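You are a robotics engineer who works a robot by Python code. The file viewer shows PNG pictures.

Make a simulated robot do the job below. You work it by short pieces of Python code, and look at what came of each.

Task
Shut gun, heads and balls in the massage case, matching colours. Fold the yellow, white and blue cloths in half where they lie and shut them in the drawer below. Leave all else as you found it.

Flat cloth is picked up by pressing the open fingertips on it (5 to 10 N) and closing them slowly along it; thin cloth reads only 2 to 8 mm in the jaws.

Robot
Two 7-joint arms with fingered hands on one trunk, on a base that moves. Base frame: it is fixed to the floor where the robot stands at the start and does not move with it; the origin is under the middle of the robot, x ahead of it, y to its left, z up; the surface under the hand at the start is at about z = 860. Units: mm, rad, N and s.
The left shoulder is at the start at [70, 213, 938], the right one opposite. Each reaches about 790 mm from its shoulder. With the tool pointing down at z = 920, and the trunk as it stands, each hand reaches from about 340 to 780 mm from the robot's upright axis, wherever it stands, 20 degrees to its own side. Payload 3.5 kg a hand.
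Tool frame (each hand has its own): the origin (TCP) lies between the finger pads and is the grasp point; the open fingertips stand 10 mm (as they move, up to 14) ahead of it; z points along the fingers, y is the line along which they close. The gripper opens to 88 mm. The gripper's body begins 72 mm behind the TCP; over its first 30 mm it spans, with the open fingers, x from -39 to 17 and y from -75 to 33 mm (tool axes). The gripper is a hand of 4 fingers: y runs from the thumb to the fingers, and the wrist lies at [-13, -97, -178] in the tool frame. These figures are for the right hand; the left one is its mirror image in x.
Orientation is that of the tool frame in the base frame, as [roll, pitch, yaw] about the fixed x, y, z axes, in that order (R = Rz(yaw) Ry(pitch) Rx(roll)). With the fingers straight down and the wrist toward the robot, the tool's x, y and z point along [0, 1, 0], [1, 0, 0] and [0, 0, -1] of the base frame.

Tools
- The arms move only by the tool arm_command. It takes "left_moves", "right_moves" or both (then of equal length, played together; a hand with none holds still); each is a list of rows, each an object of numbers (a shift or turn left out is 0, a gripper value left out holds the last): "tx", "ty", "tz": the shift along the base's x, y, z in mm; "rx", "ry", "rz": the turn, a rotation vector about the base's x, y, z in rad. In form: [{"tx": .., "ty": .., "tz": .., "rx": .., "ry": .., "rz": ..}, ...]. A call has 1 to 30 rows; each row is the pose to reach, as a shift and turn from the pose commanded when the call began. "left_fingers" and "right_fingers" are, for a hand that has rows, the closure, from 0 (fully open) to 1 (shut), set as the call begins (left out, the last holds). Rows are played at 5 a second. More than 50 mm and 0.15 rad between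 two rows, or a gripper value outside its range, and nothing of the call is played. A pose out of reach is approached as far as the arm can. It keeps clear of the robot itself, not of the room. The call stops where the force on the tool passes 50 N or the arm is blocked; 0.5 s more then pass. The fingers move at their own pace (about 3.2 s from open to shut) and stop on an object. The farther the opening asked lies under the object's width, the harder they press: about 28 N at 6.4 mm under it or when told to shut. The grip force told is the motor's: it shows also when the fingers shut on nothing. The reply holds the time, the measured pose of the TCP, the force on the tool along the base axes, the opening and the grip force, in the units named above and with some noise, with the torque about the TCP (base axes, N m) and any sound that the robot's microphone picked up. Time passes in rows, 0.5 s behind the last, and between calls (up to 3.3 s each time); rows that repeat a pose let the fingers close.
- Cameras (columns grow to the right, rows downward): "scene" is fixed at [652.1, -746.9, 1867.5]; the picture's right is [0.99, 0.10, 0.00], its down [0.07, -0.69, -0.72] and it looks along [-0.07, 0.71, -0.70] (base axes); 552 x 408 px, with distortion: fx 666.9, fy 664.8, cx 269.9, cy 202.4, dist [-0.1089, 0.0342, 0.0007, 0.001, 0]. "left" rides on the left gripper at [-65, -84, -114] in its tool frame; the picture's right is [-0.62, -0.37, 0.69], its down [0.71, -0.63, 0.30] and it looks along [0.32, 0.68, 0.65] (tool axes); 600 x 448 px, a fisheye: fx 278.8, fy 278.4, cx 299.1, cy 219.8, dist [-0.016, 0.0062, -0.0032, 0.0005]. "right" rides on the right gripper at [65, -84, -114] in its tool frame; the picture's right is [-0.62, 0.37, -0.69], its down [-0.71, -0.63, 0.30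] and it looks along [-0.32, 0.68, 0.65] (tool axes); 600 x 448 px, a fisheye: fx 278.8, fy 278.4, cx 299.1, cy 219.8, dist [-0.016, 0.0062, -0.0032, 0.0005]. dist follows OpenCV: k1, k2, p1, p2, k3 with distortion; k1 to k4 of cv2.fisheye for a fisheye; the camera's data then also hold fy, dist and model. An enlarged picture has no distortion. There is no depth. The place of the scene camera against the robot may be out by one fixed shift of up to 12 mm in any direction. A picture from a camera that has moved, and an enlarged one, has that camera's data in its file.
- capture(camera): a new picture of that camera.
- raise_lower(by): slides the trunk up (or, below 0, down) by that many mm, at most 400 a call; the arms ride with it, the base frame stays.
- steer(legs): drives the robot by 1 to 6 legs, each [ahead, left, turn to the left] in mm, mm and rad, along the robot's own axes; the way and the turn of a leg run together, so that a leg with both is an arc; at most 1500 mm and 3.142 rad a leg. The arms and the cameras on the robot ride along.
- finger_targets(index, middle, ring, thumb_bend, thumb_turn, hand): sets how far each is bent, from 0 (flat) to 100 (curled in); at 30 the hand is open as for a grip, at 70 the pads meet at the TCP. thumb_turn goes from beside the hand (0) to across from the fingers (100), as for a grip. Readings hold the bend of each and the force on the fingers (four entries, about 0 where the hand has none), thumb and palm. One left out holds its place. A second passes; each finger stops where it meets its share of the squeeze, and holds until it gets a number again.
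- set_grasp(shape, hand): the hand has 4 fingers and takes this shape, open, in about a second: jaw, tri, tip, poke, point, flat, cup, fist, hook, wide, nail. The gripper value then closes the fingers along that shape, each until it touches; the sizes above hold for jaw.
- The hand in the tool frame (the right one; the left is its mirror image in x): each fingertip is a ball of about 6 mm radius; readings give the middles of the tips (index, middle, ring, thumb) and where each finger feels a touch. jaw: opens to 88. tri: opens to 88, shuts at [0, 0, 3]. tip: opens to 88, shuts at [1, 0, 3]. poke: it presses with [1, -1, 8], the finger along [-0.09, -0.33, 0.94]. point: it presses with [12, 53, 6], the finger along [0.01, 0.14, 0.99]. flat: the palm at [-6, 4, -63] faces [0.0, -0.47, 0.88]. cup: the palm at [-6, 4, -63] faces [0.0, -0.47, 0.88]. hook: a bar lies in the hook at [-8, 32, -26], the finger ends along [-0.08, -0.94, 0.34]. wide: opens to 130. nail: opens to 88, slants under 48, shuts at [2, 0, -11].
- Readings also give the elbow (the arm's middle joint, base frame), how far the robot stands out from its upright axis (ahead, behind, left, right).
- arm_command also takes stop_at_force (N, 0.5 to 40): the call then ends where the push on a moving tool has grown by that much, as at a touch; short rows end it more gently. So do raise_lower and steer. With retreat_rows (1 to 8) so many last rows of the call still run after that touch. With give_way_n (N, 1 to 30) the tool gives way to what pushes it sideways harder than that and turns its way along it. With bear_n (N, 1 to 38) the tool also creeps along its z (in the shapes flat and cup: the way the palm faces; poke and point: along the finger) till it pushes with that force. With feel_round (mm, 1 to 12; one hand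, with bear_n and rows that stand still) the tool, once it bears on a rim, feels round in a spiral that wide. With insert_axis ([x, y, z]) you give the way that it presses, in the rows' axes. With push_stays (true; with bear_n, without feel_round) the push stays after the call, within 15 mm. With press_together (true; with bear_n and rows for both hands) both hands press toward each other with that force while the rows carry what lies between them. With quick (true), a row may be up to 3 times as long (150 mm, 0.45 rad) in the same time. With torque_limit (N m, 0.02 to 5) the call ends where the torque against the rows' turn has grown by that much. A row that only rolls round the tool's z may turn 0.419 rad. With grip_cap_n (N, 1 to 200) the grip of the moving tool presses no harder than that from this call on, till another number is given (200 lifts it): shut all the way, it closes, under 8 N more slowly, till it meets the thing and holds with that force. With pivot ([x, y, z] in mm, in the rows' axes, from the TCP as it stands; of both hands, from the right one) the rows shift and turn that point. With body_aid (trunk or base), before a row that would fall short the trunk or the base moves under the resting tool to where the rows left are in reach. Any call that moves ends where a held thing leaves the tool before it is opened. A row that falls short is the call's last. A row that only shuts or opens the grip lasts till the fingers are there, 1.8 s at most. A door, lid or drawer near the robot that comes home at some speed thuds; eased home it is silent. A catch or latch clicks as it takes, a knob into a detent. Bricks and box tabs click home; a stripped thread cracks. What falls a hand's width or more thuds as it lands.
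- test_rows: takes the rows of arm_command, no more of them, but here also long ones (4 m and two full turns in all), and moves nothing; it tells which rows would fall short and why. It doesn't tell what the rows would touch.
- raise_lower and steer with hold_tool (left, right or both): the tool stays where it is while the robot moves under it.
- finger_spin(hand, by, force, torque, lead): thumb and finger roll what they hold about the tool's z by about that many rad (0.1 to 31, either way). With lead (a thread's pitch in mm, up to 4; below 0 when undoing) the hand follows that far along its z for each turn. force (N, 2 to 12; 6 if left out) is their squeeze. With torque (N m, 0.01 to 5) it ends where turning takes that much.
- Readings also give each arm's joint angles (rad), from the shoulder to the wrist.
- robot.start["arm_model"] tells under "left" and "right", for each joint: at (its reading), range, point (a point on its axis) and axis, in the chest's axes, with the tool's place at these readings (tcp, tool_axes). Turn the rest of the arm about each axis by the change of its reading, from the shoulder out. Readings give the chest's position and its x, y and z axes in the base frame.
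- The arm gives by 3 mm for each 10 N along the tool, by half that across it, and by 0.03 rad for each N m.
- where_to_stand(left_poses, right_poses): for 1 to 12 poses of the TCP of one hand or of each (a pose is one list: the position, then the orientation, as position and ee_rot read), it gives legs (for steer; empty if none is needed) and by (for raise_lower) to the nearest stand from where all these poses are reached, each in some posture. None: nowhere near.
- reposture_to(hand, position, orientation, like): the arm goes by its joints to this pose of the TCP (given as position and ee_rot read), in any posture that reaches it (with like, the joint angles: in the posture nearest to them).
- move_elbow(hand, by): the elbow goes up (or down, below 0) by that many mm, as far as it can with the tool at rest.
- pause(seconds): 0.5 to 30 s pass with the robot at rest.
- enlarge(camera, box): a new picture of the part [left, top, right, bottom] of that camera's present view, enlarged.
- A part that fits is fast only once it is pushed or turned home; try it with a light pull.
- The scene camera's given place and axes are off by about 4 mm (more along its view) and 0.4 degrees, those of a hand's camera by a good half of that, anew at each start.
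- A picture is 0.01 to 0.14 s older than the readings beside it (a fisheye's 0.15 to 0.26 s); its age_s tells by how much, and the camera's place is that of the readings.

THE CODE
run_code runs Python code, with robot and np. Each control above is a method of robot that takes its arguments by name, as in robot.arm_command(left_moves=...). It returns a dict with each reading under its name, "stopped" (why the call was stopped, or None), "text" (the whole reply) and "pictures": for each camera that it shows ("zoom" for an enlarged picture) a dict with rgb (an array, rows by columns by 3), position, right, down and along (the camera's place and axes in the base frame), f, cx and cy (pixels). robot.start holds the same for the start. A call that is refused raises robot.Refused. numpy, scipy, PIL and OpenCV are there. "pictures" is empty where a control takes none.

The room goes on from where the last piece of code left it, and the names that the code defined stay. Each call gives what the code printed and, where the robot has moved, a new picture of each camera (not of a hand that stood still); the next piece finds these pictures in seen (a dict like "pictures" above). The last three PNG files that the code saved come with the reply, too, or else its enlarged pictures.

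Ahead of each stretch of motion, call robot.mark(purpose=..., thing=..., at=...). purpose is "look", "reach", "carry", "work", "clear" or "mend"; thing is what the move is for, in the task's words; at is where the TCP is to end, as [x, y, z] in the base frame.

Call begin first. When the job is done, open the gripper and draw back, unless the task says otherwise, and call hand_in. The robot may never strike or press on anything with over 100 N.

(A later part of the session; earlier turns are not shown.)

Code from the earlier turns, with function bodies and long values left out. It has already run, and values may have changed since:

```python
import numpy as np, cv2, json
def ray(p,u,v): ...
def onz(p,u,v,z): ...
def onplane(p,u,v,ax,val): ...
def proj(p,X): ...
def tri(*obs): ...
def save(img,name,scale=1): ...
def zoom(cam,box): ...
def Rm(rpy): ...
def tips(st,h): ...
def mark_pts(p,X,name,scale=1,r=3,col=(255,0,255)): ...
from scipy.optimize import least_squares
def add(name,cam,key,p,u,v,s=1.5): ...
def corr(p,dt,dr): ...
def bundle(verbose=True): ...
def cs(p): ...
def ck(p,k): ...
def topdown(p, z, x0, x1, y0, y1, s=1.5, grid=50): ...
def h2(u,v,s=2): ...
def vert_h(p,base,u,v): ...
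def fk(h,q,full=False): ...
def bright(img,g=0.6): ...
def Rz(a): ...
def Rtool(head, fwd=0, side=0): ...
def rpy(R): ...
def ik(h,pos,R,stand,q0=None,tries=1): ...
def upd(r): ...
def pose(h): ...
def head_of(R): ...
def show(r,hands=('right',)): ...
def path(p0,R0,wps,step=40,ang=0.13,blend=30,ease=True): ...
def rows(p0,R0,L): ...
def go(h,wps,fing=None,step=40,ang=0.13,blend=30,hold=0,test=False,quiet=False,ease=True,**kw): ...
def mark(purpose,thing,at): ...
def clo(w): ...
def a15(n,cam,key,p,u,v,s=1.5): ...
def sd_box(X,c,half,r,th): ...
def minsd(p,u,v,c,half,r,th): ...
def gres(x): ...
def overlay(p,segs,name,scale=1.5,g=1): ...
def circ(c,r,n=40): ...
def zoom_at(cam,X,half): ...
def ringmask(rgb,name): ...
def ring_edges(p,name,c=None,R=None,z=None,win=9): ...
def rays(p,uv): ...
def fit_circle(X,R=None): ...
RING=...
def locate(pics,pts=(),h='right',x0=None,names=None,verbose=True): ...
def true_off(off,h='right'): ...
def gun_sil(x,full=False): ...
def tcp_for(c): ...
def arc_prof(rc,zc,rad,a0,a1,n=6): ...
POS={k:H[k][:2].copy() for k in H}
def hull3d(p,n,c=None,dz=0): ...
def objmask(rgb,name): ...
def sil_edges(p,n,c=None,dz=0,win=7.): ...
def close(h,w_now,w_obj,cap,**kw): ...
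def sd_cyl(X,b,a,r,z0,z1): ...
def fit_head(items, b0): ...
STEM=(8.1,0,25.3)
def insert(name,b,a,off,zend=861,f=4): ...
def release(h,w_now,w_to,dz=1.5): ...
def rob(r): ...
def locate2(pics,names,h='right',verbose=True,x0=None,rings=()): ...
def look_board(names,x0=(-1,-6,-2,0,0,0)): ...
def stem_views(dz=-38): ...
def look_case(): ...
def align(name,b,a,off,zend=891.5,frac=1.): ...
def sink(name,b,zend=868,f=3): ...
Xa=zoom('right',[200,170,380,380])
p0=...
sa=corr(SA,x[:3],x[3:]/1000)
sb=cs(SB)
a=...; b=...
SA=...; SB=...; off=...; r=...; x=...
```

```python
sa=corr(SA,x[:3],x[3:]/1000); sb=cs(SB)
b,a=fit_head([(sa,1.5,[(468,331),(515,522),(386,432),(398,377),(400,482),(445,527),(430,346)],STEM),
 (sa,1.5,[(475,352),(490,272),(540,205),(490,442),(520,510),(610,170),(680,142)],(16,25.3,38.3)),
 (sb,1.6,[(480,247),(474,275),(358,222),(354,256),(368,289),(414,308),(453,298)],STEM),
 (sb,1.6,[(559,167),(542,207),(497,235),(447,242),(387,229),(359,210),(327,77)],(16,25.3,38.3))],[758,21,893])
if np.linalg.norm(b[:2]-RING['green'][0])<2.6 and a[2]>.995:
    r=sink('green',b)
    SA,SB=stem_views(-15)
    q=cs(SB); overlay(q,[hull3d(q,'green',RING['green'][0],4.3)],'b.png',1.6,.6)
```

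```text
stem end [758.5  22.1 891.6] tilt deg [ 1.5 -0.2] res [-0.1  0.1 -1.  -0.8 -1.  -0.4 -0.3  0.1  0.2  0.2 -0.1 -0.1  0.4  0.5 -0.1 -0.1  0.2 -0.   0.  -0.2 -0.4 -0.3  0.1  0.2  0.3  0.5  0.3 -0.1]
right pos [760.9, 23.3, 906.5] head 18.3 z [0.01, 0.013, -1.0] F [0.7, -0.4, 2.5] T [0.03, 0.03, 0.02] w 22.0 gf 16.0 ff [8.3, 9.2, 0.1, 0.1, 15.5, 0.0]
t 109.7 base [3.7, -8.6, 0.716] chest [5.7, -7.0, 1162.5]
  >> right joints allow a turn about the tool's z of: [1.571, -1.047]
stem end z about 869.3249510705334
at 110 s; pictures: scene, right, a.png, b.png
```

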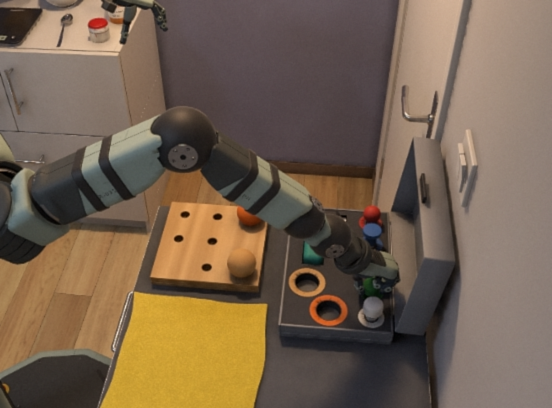

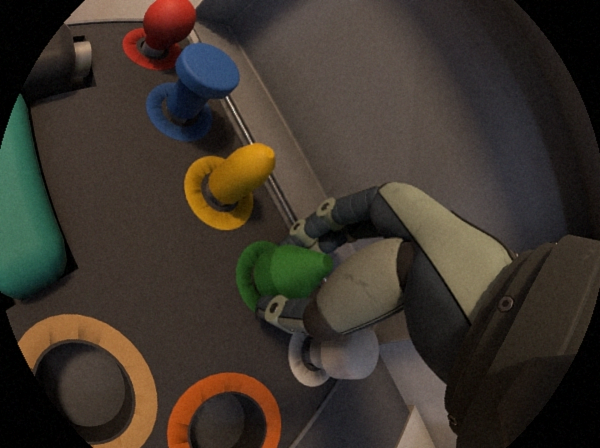

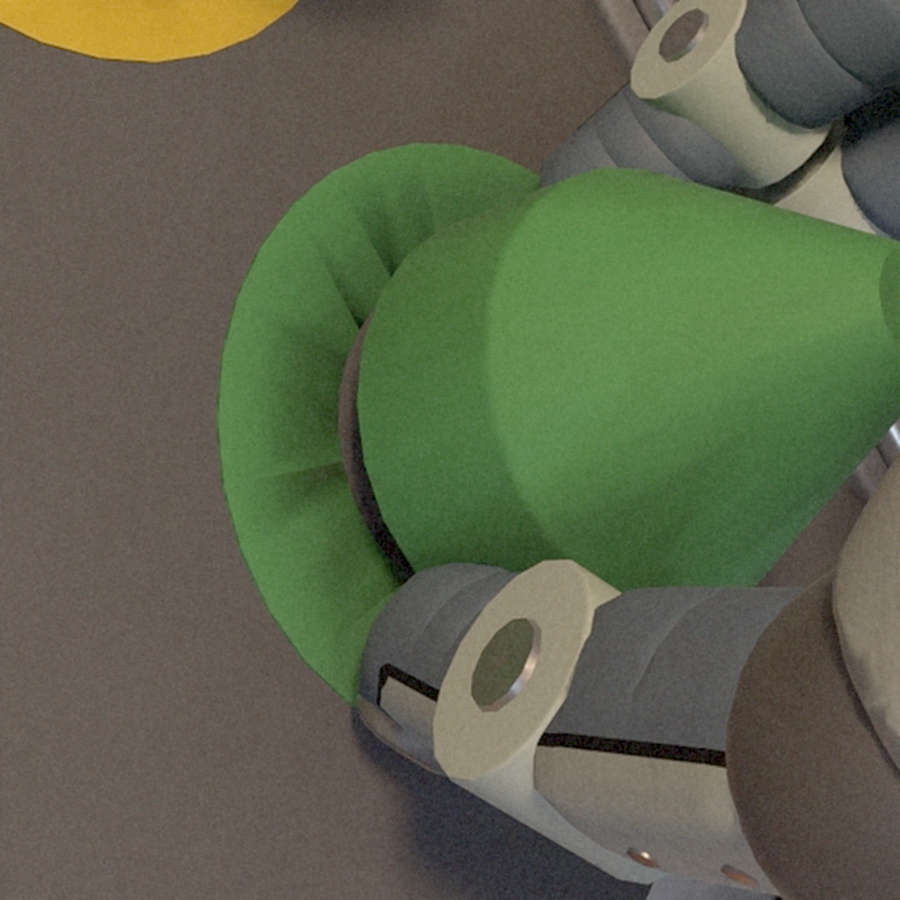

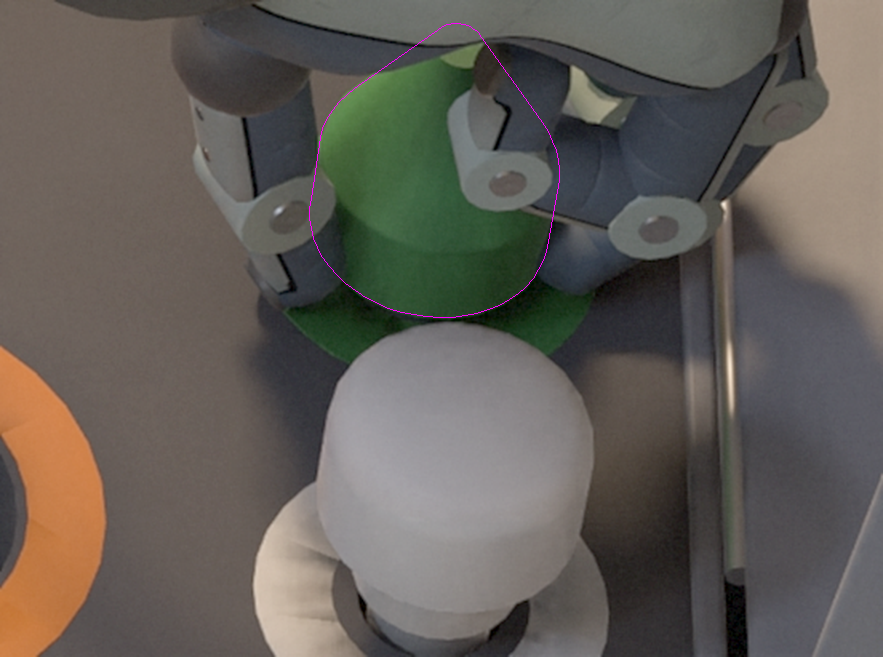

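```python
mark('clear','green head',pose('right')[0]+[0,0,55])
r=release('right',22,46,dz=3)
p0,R0=pose('right')
r=go('right',[(p0+[0,0,48],R0)],step=30,quiet=True) if False else r
OB=np.array([2.5,-6.5,-3.0])
W=np.r_[POS['orange'],901]
mark('reach','orange ball',W-OB)
wp=[(p0+[0,0,56],R0),([700,60,982],Rtool(28))]
L=path(p0,R0,wp+[(W-OB+[15,-10,72],Rtool(48)),(W-OB+[0,0,44],Rtool(50))],45)
r=upd(robot.arm_command(right_moves=rows(p0,R0,L),right_fingers=clo(46))); show(r)
```

```text
right pos [761.1, 23.3, 907.4] head 18.3 z [0.007, 0.014, -1.0] F [0.5, -0.4, 0.2] T [0.07, 0.06, 0.03] w 34.4 gf 0.2 ff [0.0, 0.0, 0.1, 0.1, 0.0, 0.0]
t 110.7 base [3.7, -8.6, 0.716] chest [6.2, -7.0, 1162.4]
  >> right joints allow a turn about the tool's z of: [1.571, -1.047]
right pos [512.7, 199.8, 949.7] head 49.6 z [0.004, 0.001, -1.0] F [0.2, -0.3, 0.0] T [0.04, 0.02, 0.01] w 45.6 gf 0.0 ff [0.0, 0.0, 0.0, 0.0, 0.1, 0.0]
t 113.4 base [3.7, -8.6, 0.716] chest [5.3, -6.5, 1162.1]
  >> right joints allow a turn about the tool's z of: [0.349, -3.84]
at 113 s; pictures: scene, right
```

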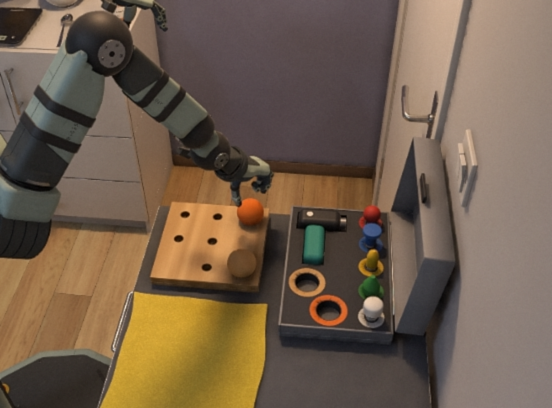

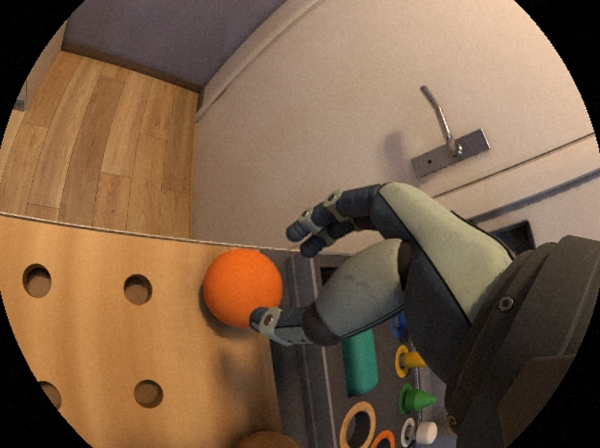

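```python
o=look_board(['orange'],x0=(-1,-6,-2,3,2,3))
Xb=zoom('scene',[330,195,410,335]); q=cs(Xb); overlay(q,[hull3d(q,n,RING[n][0],4.3) for n in ('yellow','red','white','green','blue')],'b.png',2,.7)
o=(o+OB)/2; print(o)
mark('reach','orange ball',W-o)
r=go('right',[(W-o,Rtool(50))],step=9,fing=clo(74))
Xa=zoom('right',[200,170,380,380]); save(bright(Xa['rgb'],.7),'c.png',1.3)
```

```text
[('orange', 43), ('orange', 43), ('orange', 40)] [('blue', 26), ('yellow', 24), ('wood', 18), ('blue', 16), ('green', 19), ('orange', 14), ('wood', 39), ('blue', 27), ('yellow', 30), ('green', 38), ('orange', 38), ('wood', 48)] dt,dr [ 1.8 -3.3 -4.3 -0.4 -1.7 -1. ] med 0.22 true-told [ 4.6 -5.8 -5. ]
[ 3.5 -6.2 -4. ]
right pos [512.4, 199.7, 903.7] head 50.4 z [-0.002, -0.001, -1.0] F [0.0, -0.2, 0.2] T [0.02, 0.02, 0.02] w 73.6 gf 0.1 ff [0.0, 0.0, 0.1, 0.0, 0.0, 0.0]
t 115.2 base [3.7, -8.6, 0.716] chest [5.3, -6.2, 1162.1]
  >> right joints allow a turn about the tool's z of: [0.524, -3.665]
at 115 s; pictures: scene, right, a.png, b.png, c.png
```

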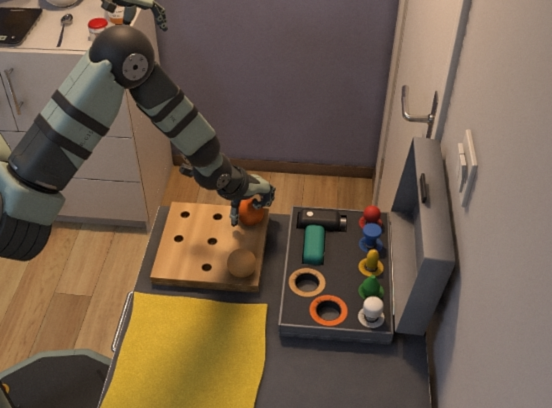

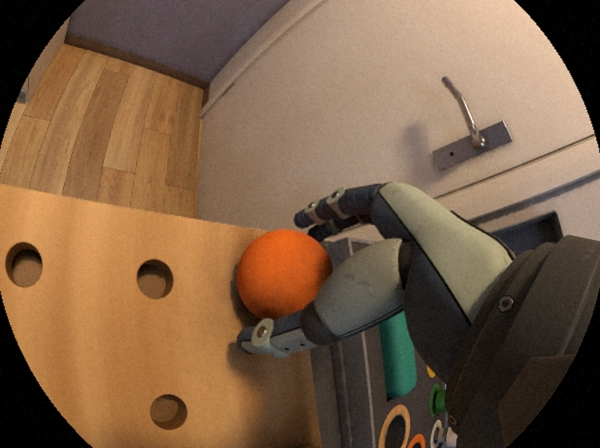

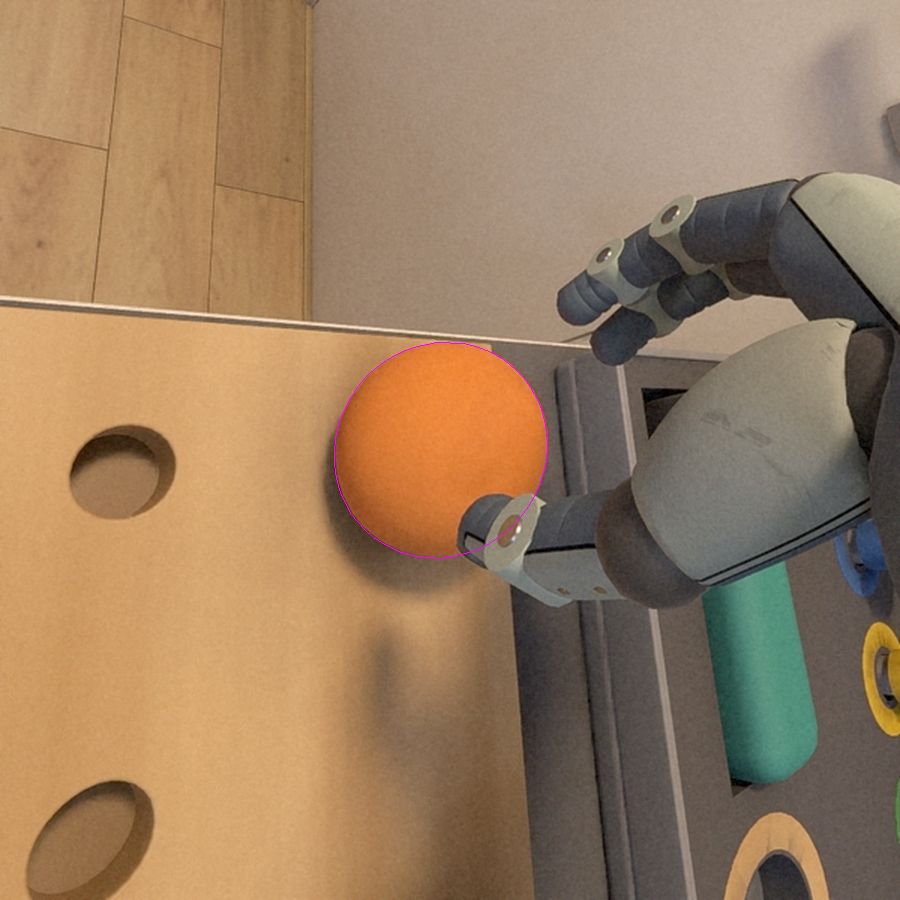

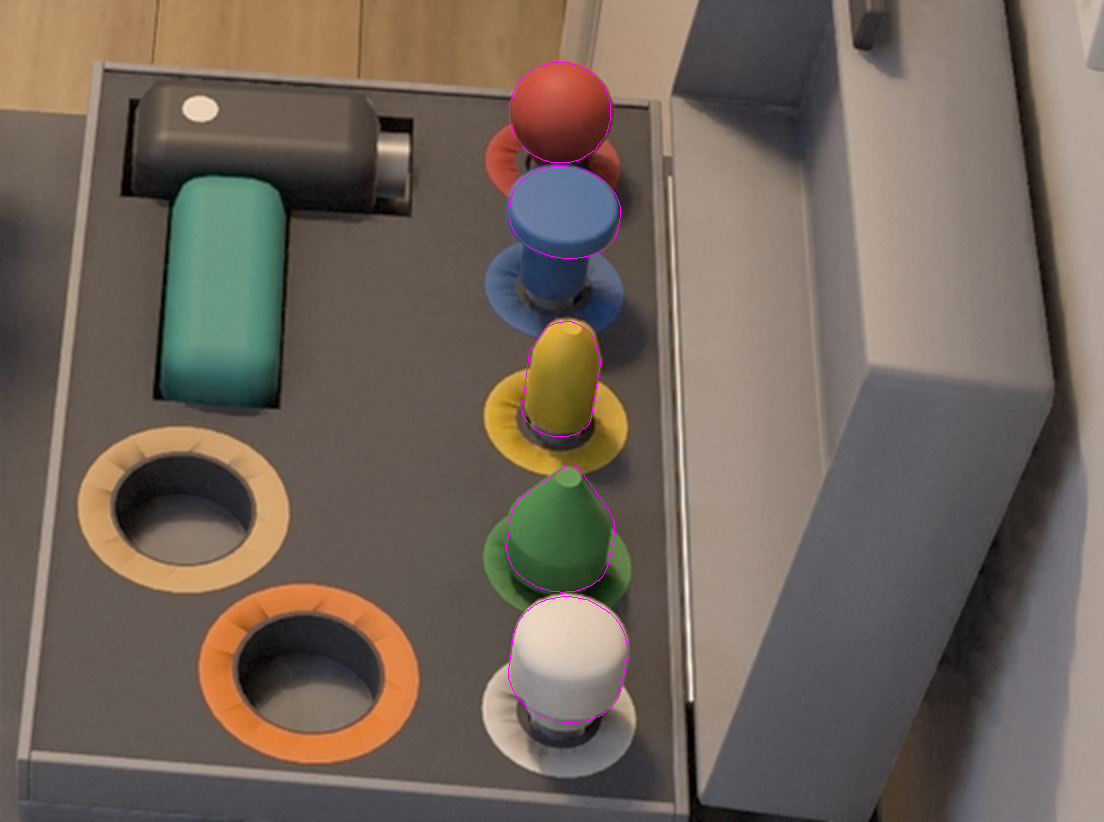

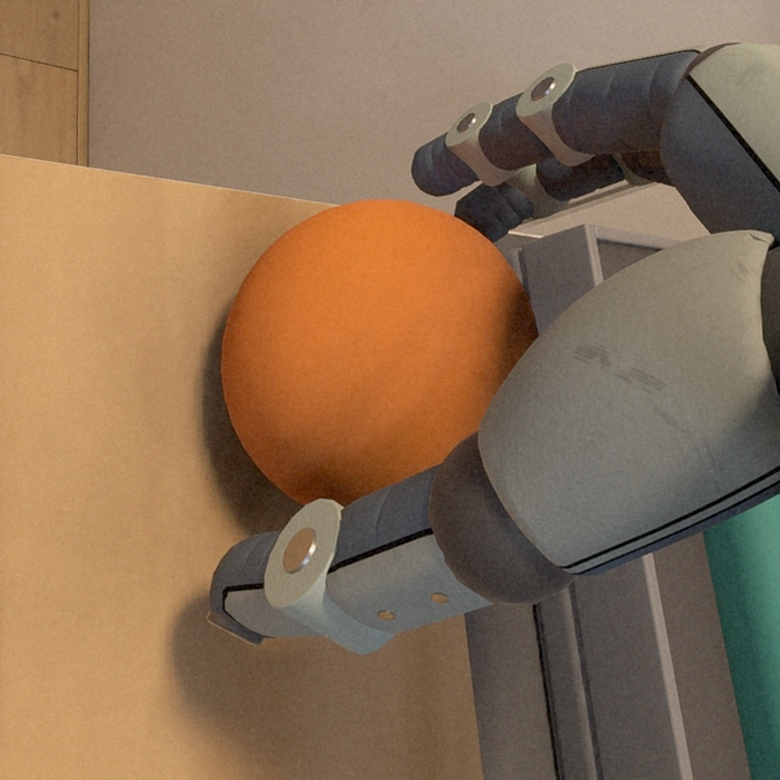

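```python
r=close('right',74,52,16)
def ball_in_hand(n='orange'):
    Xa=zoom('right',[200,170,380,380]); save(bright(Xa['rgb'],.7),'a.png',1.3)
    P,R=pose('right'); Xb=zoom_at('scene',P,40); save(bright(Xb['rgb'],.7),'b.png',1.6); return Xa,Xb
Xa,Xb=ball_in_hand()
```

```text
right pos [513.1, 198.7, 904.1] head 50.4 z [-0.002, -0.001, -1.0] F [0.0, 0.0, 0.3] T [0.02, 0.02, 0.01] w 45.6 gf 16.2 ff [7.8, 7.2, 0.1, 0.0, 15.5, 0.1]
t 118.4 base [3.7, -8.6, 0.716] chest [5.5, -6.1, 1162.1]
  >> right joints allow a turn about the tool's z of: [0.524, -3.665]
[[8.9, 28.3, 2.7], [-8.0, 28.5, 3.2], [-20.2, -3.9, -54.6], [-0.2, -30.2, 3.6]]
at 118 s; pictures: scene, right, a.png, b.png
```

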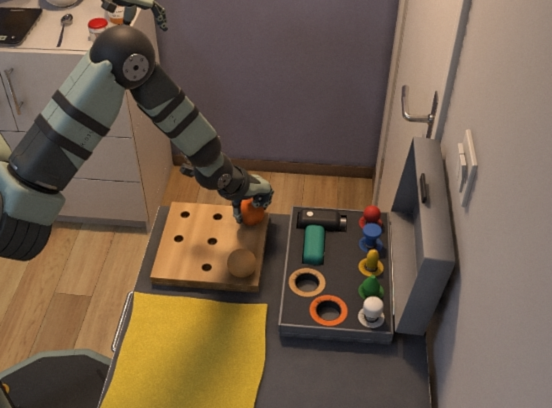

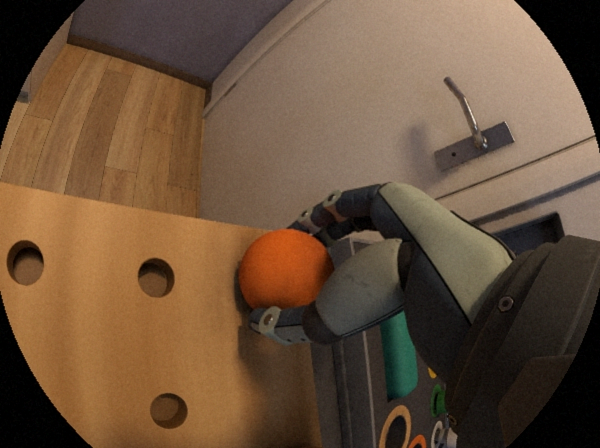

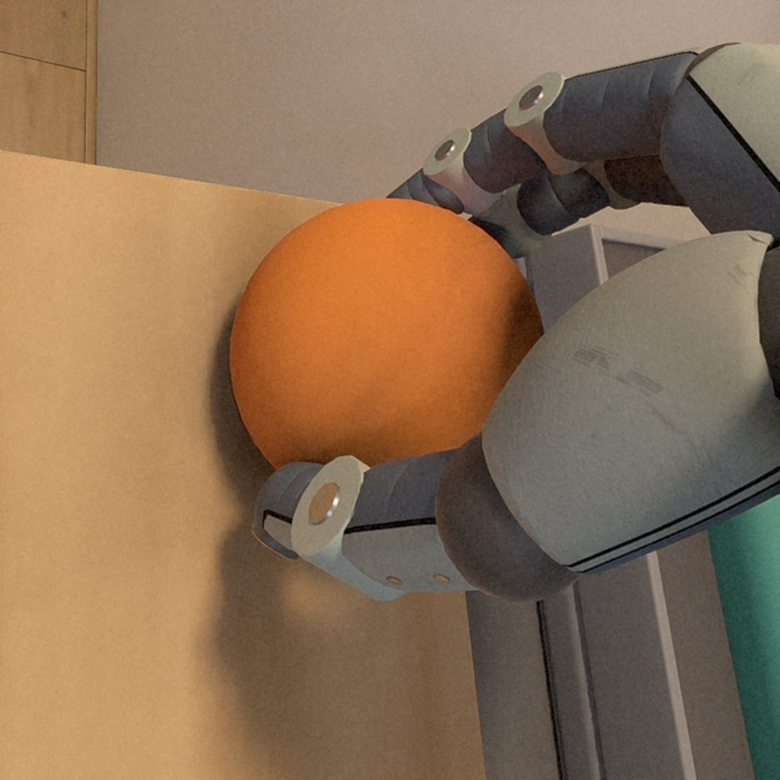

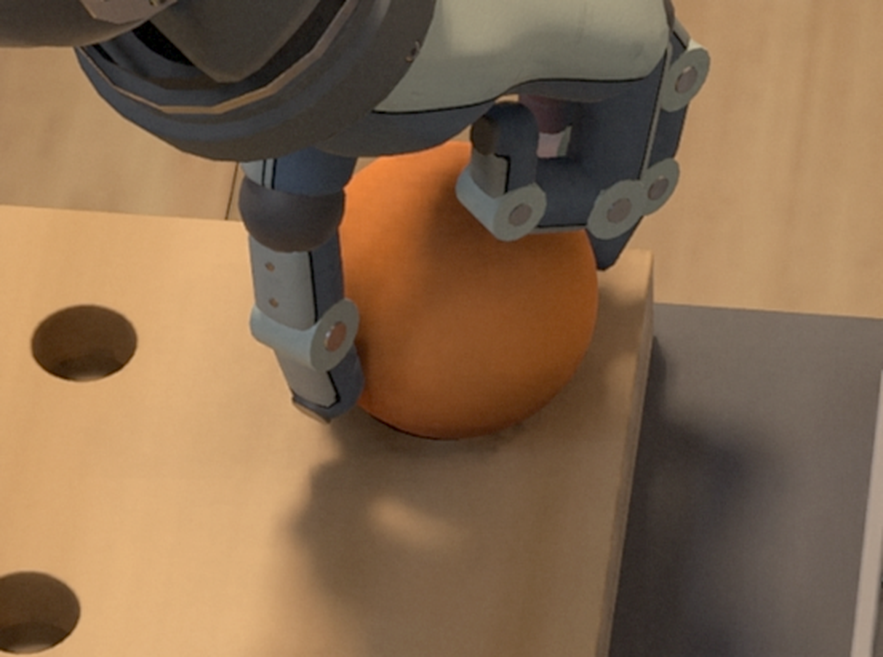

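```python
p0,R0=pose('right')
T=np.r_[RING['orange'][0],905.5]-[2,-5,-5.5]
mark('carry','orange ball',T)
wp=[(p0+[0,0,55],R0),(T+[-6,10,55],Rtool(48)),(T+[0,0,10],Rtool(48))]
r=go('right',wp,step=42,blend=30)
def ball_xyz(n,Xb,Xa,x):
    # sphere centre from both cameras
    c=pose('right')[0]+true_off(off); POS0=c[:2]
    for win in (7,3):
        E=[(p,[np.array(a) for a in zip(*sil_edges(p,n,c[:2],c[2]-899.8,win))]) for p in (cs(Xb),corr(Xa,x[:3],x[3:]/1000))]
        f=lambda d: np.concatenate([rob(((proj(p,X+d)-Q)*N).sum(1)/ppm/.6) for p,(X,N,Q,ppm) in E])
        c=c+least_squares(f,np.zeros(3)).x
    return c
x,off=look_case(); Xa,Xb=ball_in_hand()
c=ball_xyz('orange',Xb,Xa,x); print('ball',c,'rel true TCP',c-pose('right')[0]-true_off(off))
```

```text
right pos [680.8, -24.3, 920.9] head 48.1 z [-0.002, 0.004, -1.0] F [0.2, 0.0, -0.7] T [-0.01, 0.03, 0.0] w 45.6 gf 16.3 ff [7.8, 7.1, 0.0, 0.1, 15.5, 0.1]
t 121.4 base [3.7, -8.6, 0.716] chest [6.4, -7.3, 1162.6]
  >> right joints allow a turn about the tool's z of: [3.491, -1.92]
rings [('yellow', 32), ('green', 10), ('orange', 24), ('wood', 48), ('green', 9), ('orange', 23), ('wood', 25), ('red', 15), ('blue', 12), ('green', 8), ('orange', 21), ('wood', 45)] dt,dr [-1.9 -4.  -5.6  5.3  1.6  2.5] rms 0.99 TCP seen-told [-2.1 -3.1 -5.7]
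ball [681.3 -29.2 913.9] rel true TCP [ 0.2  0.7 -0.5]
at 121 s; pictures: scene, right, a.png, b.png
```

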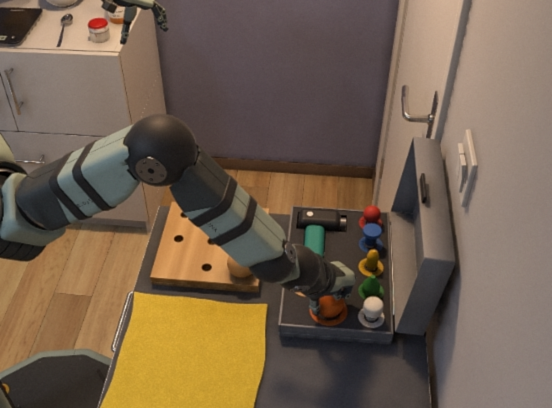

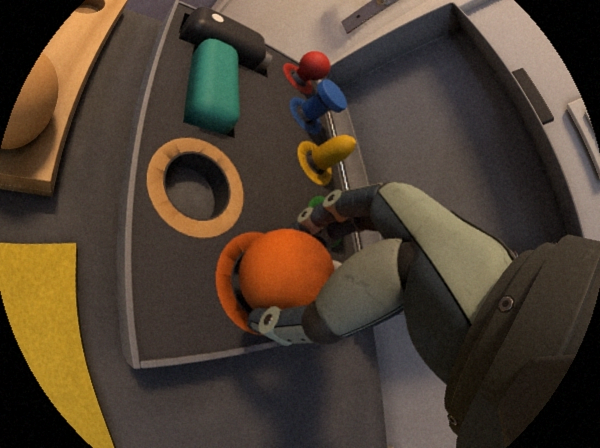

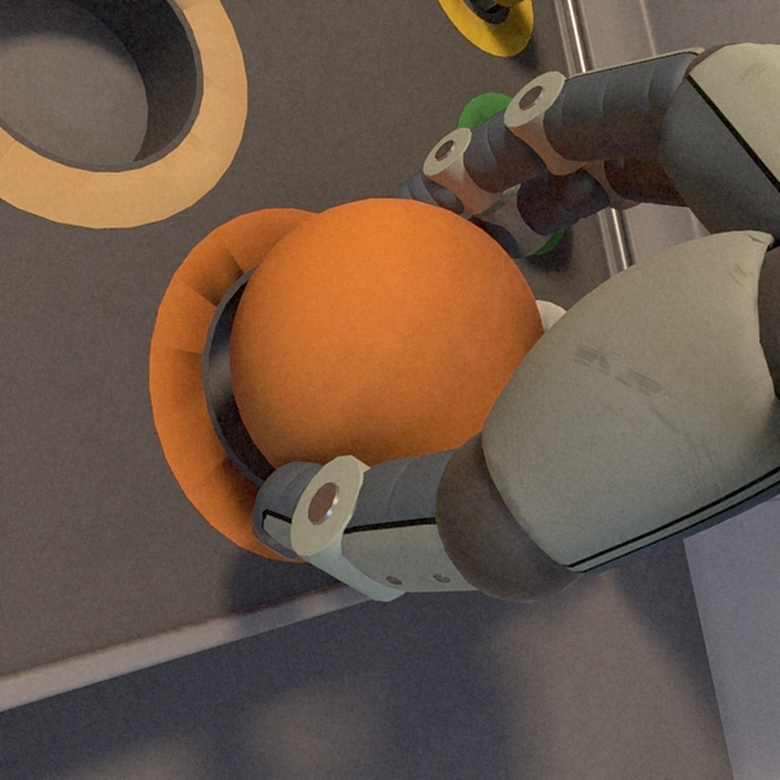

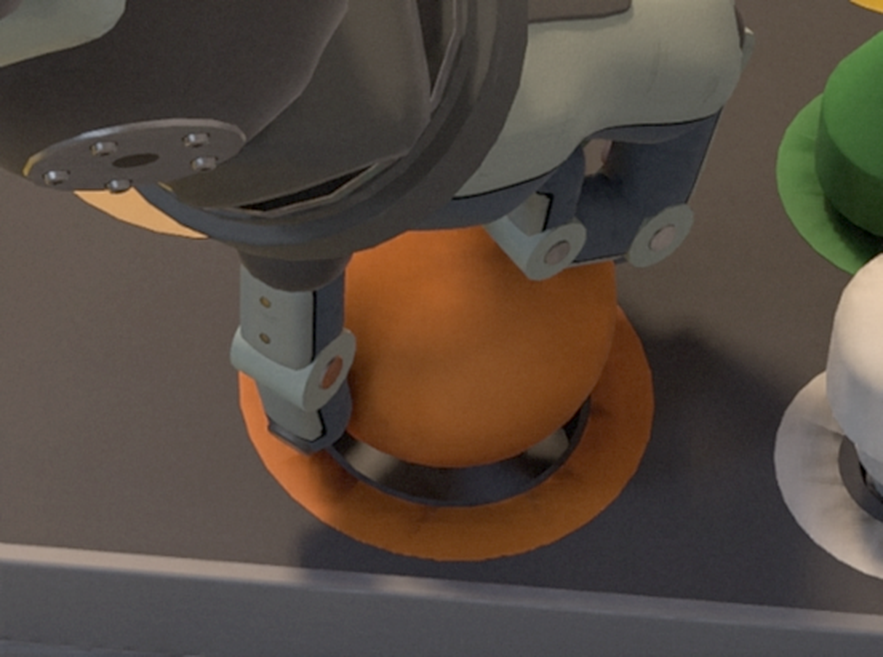

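```python
d=np.r_[RING['orange'][0],904]-c
r=upd(robot.arm_command(right_moves=[dict(tx=float(d[0]),ty=float(d[1]),tz=float(d[2]*k/3)) for k in (1,2,3)],stop_at_force=3)); show(r)
mark('clear','orange ball',pose('right')[0]+[0,0,50])
r=release('right',45,72,dz=0)
p0,R0=pose('right')
OB=np.array([2.5,-6.2,-3.8])
W=np.r_[POS['wood'],901]
mark('reach','wooden ball',W-OB)
L=path(p0,R0,[(p0+[0,0,50],R0),(W-OB+[8,-5,58],Rtool(50)),(W-OB+[0,0,30],Rtool(50))],40,blend=25); L=L[:-1]+path(*L[-2],[(W-OB+[0,0,26],Rtool(50)),(W-OB,Rtool(50))],step=16,blend=5)
r=upd(robot.arm_command(right_moves=rows(p0,R0,L),right_fingers=clo(74))); show(r)
Xa,Xb=ball_in_hand()
x,off=look_case(); o=true_off(off); print(pose('right')[0]+o-W)
q=corr(Xa,x[:3],x[3:]/1000); overlay(q,[hull3d(q,'wood')],'a.png',1.3,.7)
```

```text
right pos [682.7, -24.3, 912.3] head 48.1 z [-0.001, 0.005, -1.0] F [0.2, -1.1, 1.0] T [0.05, 0.0, 0.01] w 45.6 gf 15.8 ff [7.8, 7.3, 0.0, 0.1, 16.1, 0.0]
t 122.3 base [3.7, -8.6, 0.716] chest [6.1, -7.6, 1162.7]
  >> right joints allow a turn about the tool's z of: [3.316, -1.92]
right pos [682.0, -23.8, 911.5] head 48.1 z [-0.002, 0.004, -1.0] F [0.2, -0.1, 0.2] T [0.01, 0.03, 0.02] w 73.6 gf 0.0 ff [0.0, 0.0, 0.0, 0.1, 0.1, 0.0]
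t 124.1 base [3.7, -8.6, 0.716] chest [6.2, -7.3, 1162.6]
  >> right joints allow a turn about the tool's z of: [3.316, -1.92]
right pos [513.4, 62.7, 904.5] head 49.7 z [0.003, -0.004, -1.0] F [0.1, 0.1, 0.2] T [-0.01, 0.03, -0.02] w 75.2 gf 0.1 ff [0.1, 0.0, 0.1, 0.0, 0.1, 0.0]
t 127.5 base [3.7, -8.6, 0.716] chest [5.6, -6.9, 1162.6]
  >> right joints allow a turn about the tool's z of: [0.873, -3.316]
rings [('red', 9), ('orange', 15), ('wood', 18), ('orange', 12), ('wood', 17), ('wood', 13)] dt,dr [-2.4 -1.  -3.  -4.1  0.7  0.9] rms 0.74 TCP seen-told [-2.5 -1.3 -3.2]
[-2.5  1.9 -0.5]
at 128 s; pictures: scene, right, b.png, a.png
```

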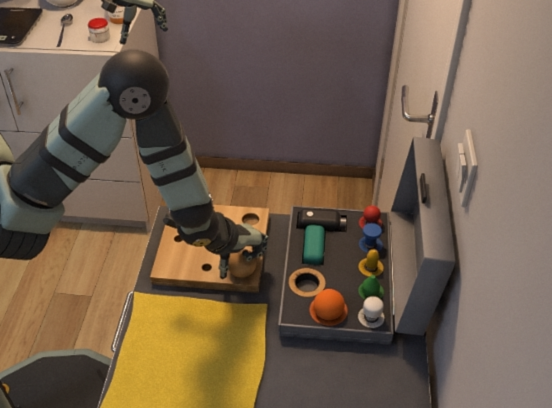

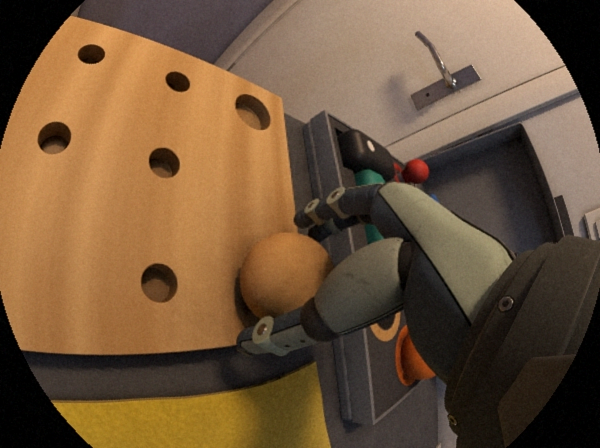

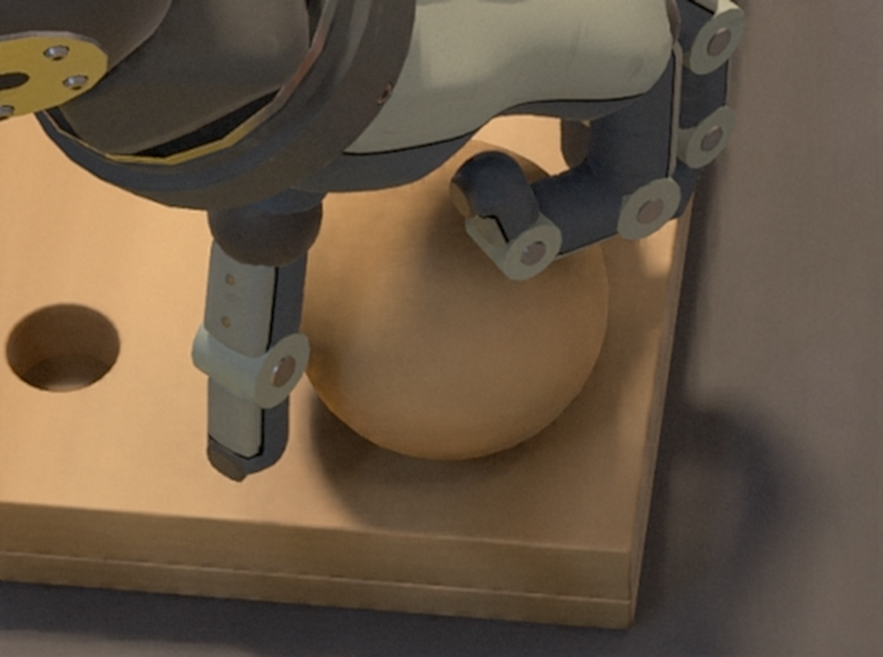

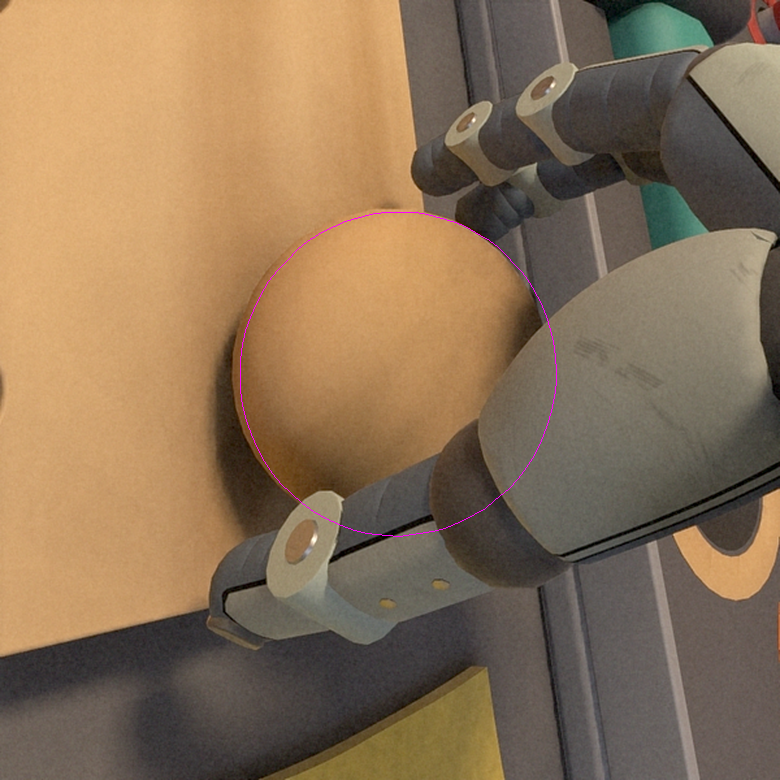

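```python
r=upd(robot.arm_command(right_moves=[{'tx':1.2,'ty':-1.2}],right_fingers=1.0,grip_cap_n=16))
r=close('right',62,52,16)
if r['right_gripper_force']>12 and r['right_grip_width']>40:
    p0,R0=pose('right')
    T=np.r_[RING['wood'][0],905.5]-[0.8,-5.3,-6]
    mark('carry','wooden ball',T)
    wp=[(p0+[0,0,42],R0),(T+[-4,1,38],Rtool(36)),(T+[0,0,8],Rtool(36))]
    r=go('right',wp,step=32,blend=25)
    Xa,Xb=ball_in_hand()
    q=cs(Xb); overlay(q,[hull3d(q,'wood',RING['wood'][0],14)],'b.png',1.6,.7)
    x,off=look_case(); print(pose('right')[0]+true_off(off))
```

```text
right pos [515.0, 61.8, 904.4] head 49.7 z [0.003, -0.004, -1.0] F [-0.2, -0.1, 0.1] T [0.01, -0.01, -0.02] w 47.2 gf 16.1 ff [7.5, 8.0, 0.1, 0.0, 15.4, 0.0]
t 129.9 base [3.7, -8.6, 0.716] chest [5.7, -6.9, 1162.6]
  >> right joints allow a turn about the tool's z of: [0.873, -3.316]
[[6.5, 27.3, 3.7], [-7.0, 27.1, 3.1], [-20.8, -5.6, -52.4], [-0.5, -34.4, 3.3]]
right pos [639.7, 36.1, 919.4] head 36.4 z [-0.001, 0.002, -1.0] F [0.0, 0.0, 0.1] T [-0.01, 0.02, 0.0] w 47.2 gf 15.9 ff [7.5, 7.9, 0.1, 0.1, 15.3, 0.1]
t 132.0 base [3.7, -8.6, 0.716] chest [5.9, -7.1, 1162.6]
  >> right joints allow a turn about the tool's z of: [4.538, -3.665]
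rings [('blue', 28), ('yellow', 14), ('green', 18), ('wood', 23), ('green', 17), ('wood', 23), ('red', 18), ('blue', 17), ('green', 17), ('wood', 20)] dt,dr [-2.  -1.8 -3.9 -5.5  2.2 -0.6] rms 1.42 TCP seen-told [-2.3 -2.5 -4.2]
[639.3  30.7 914.4]
at 132 s; pictures: scene, right, a.png, b.png
```

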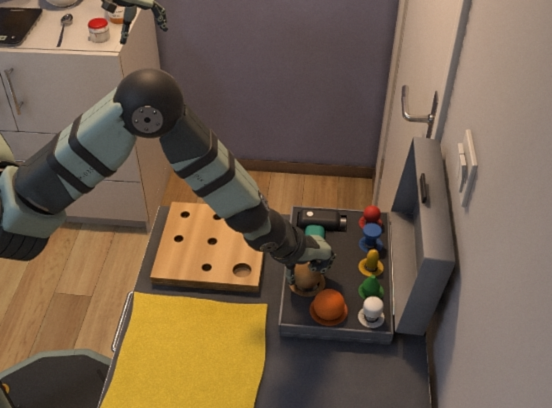

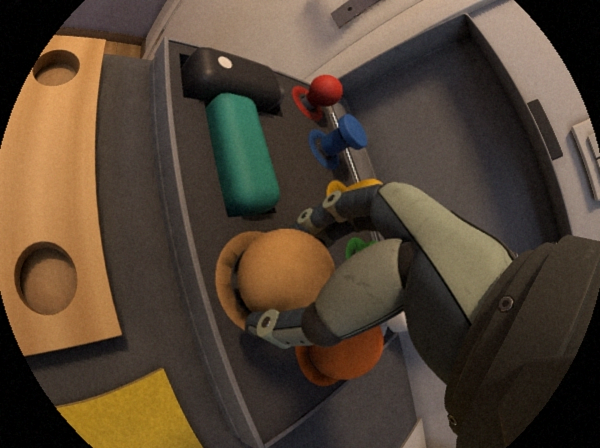

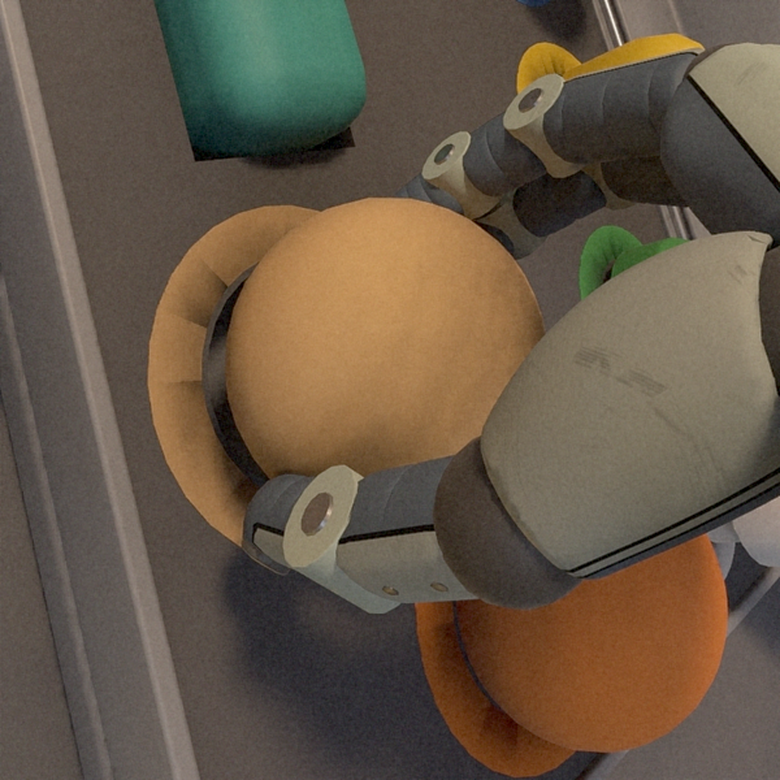

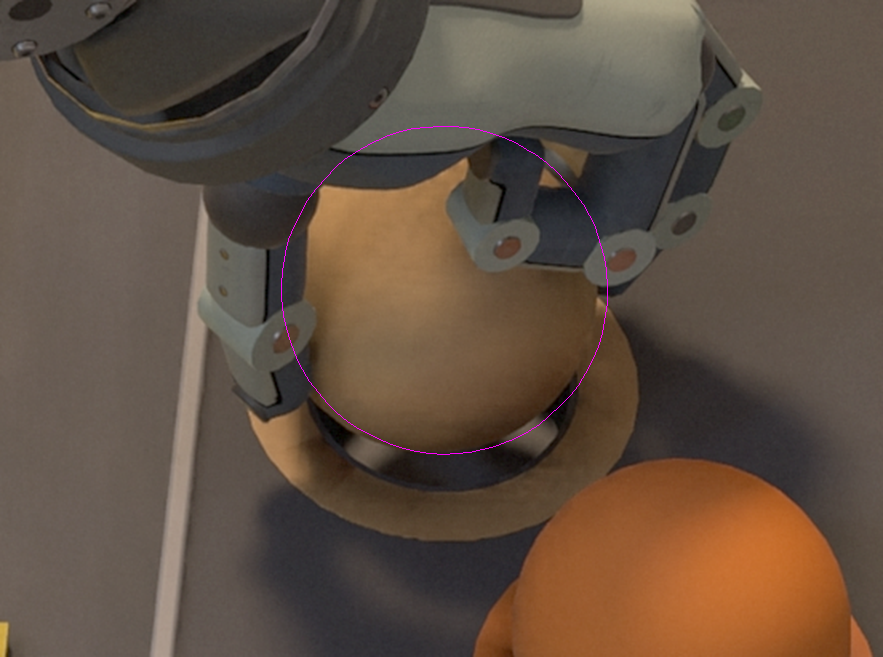

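```python
r=upd(robot.arm_command(right_moves=[dict(tx=1.3,ty=0.3,tz=-9.5*k/3) for k in (1,2,3)],stop_at_force=3)); show(r)
mark('clear','wooden ball',pose('right')[0]+[0,0,50])
r=release('right',47,68,dz=0)
x,off=look_case()
XL=zoom('right',[470,50,600,200]); save(bright(XL['rgb'],.6),'a.png',1.5)
XM=zoom('scene',[400,160,450,215]); save(bright(XM['rgb'],.6),'b.png',2)
XN=zoom('scene',[370,285,430,350]); save(bright(XN['rgb'],.55),'c.png',2)
```

```text
right pos [641.6, 36.6, 910.9] head 36.4 z [0.001, 0.003, -1.0] F [1.4, -0.4, 1.4] T [0.01, 0.07, 0.04] w 47.2 gf 15.9 ff [7.5, 8.3, 0.0, 0.0, 14.9, 0.0]
t 132.9 base [3.7, -8.6, 0.716] chest [6.1, -7.1, 1162.6]
  >> right joints allow a turn about the tool's z of: [4.538, -3.665]
right pos [641.1, 36.8, 910.2] head 36.4 z [-0.001, 0.002, -1.0] F [0.1, 0.1, 0.4] T [-0.02, 0.02, 0.01] w 68.4 gf 0.1 ff [0.0, 0.0, 0.0, 0.1, 0.1, 0.0]
t 134.5 base [3.7, -8.6, 0.716] chest [6.0, -7.0, 1162.6]
  >> right joints allow a turn about the tool's z of: [4.538, -3.665]
rings [('blue', 28), ('yellow', 14), ('green', 16), ('wood', 24), ('green', 16), ('wood', 24), ('red', 14), ('blue', 15), ('yellow', 8), ('green', 14), ('wood', 20)] dt,dr [-2.6 -2.  -4.5 -5.4 -1.6  0.9] rms 1.46 TCP seen-told [-2.4 -2.5 -4.3]
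at 135 s; pictures: scene, right, a.png, b.png, c.png
```

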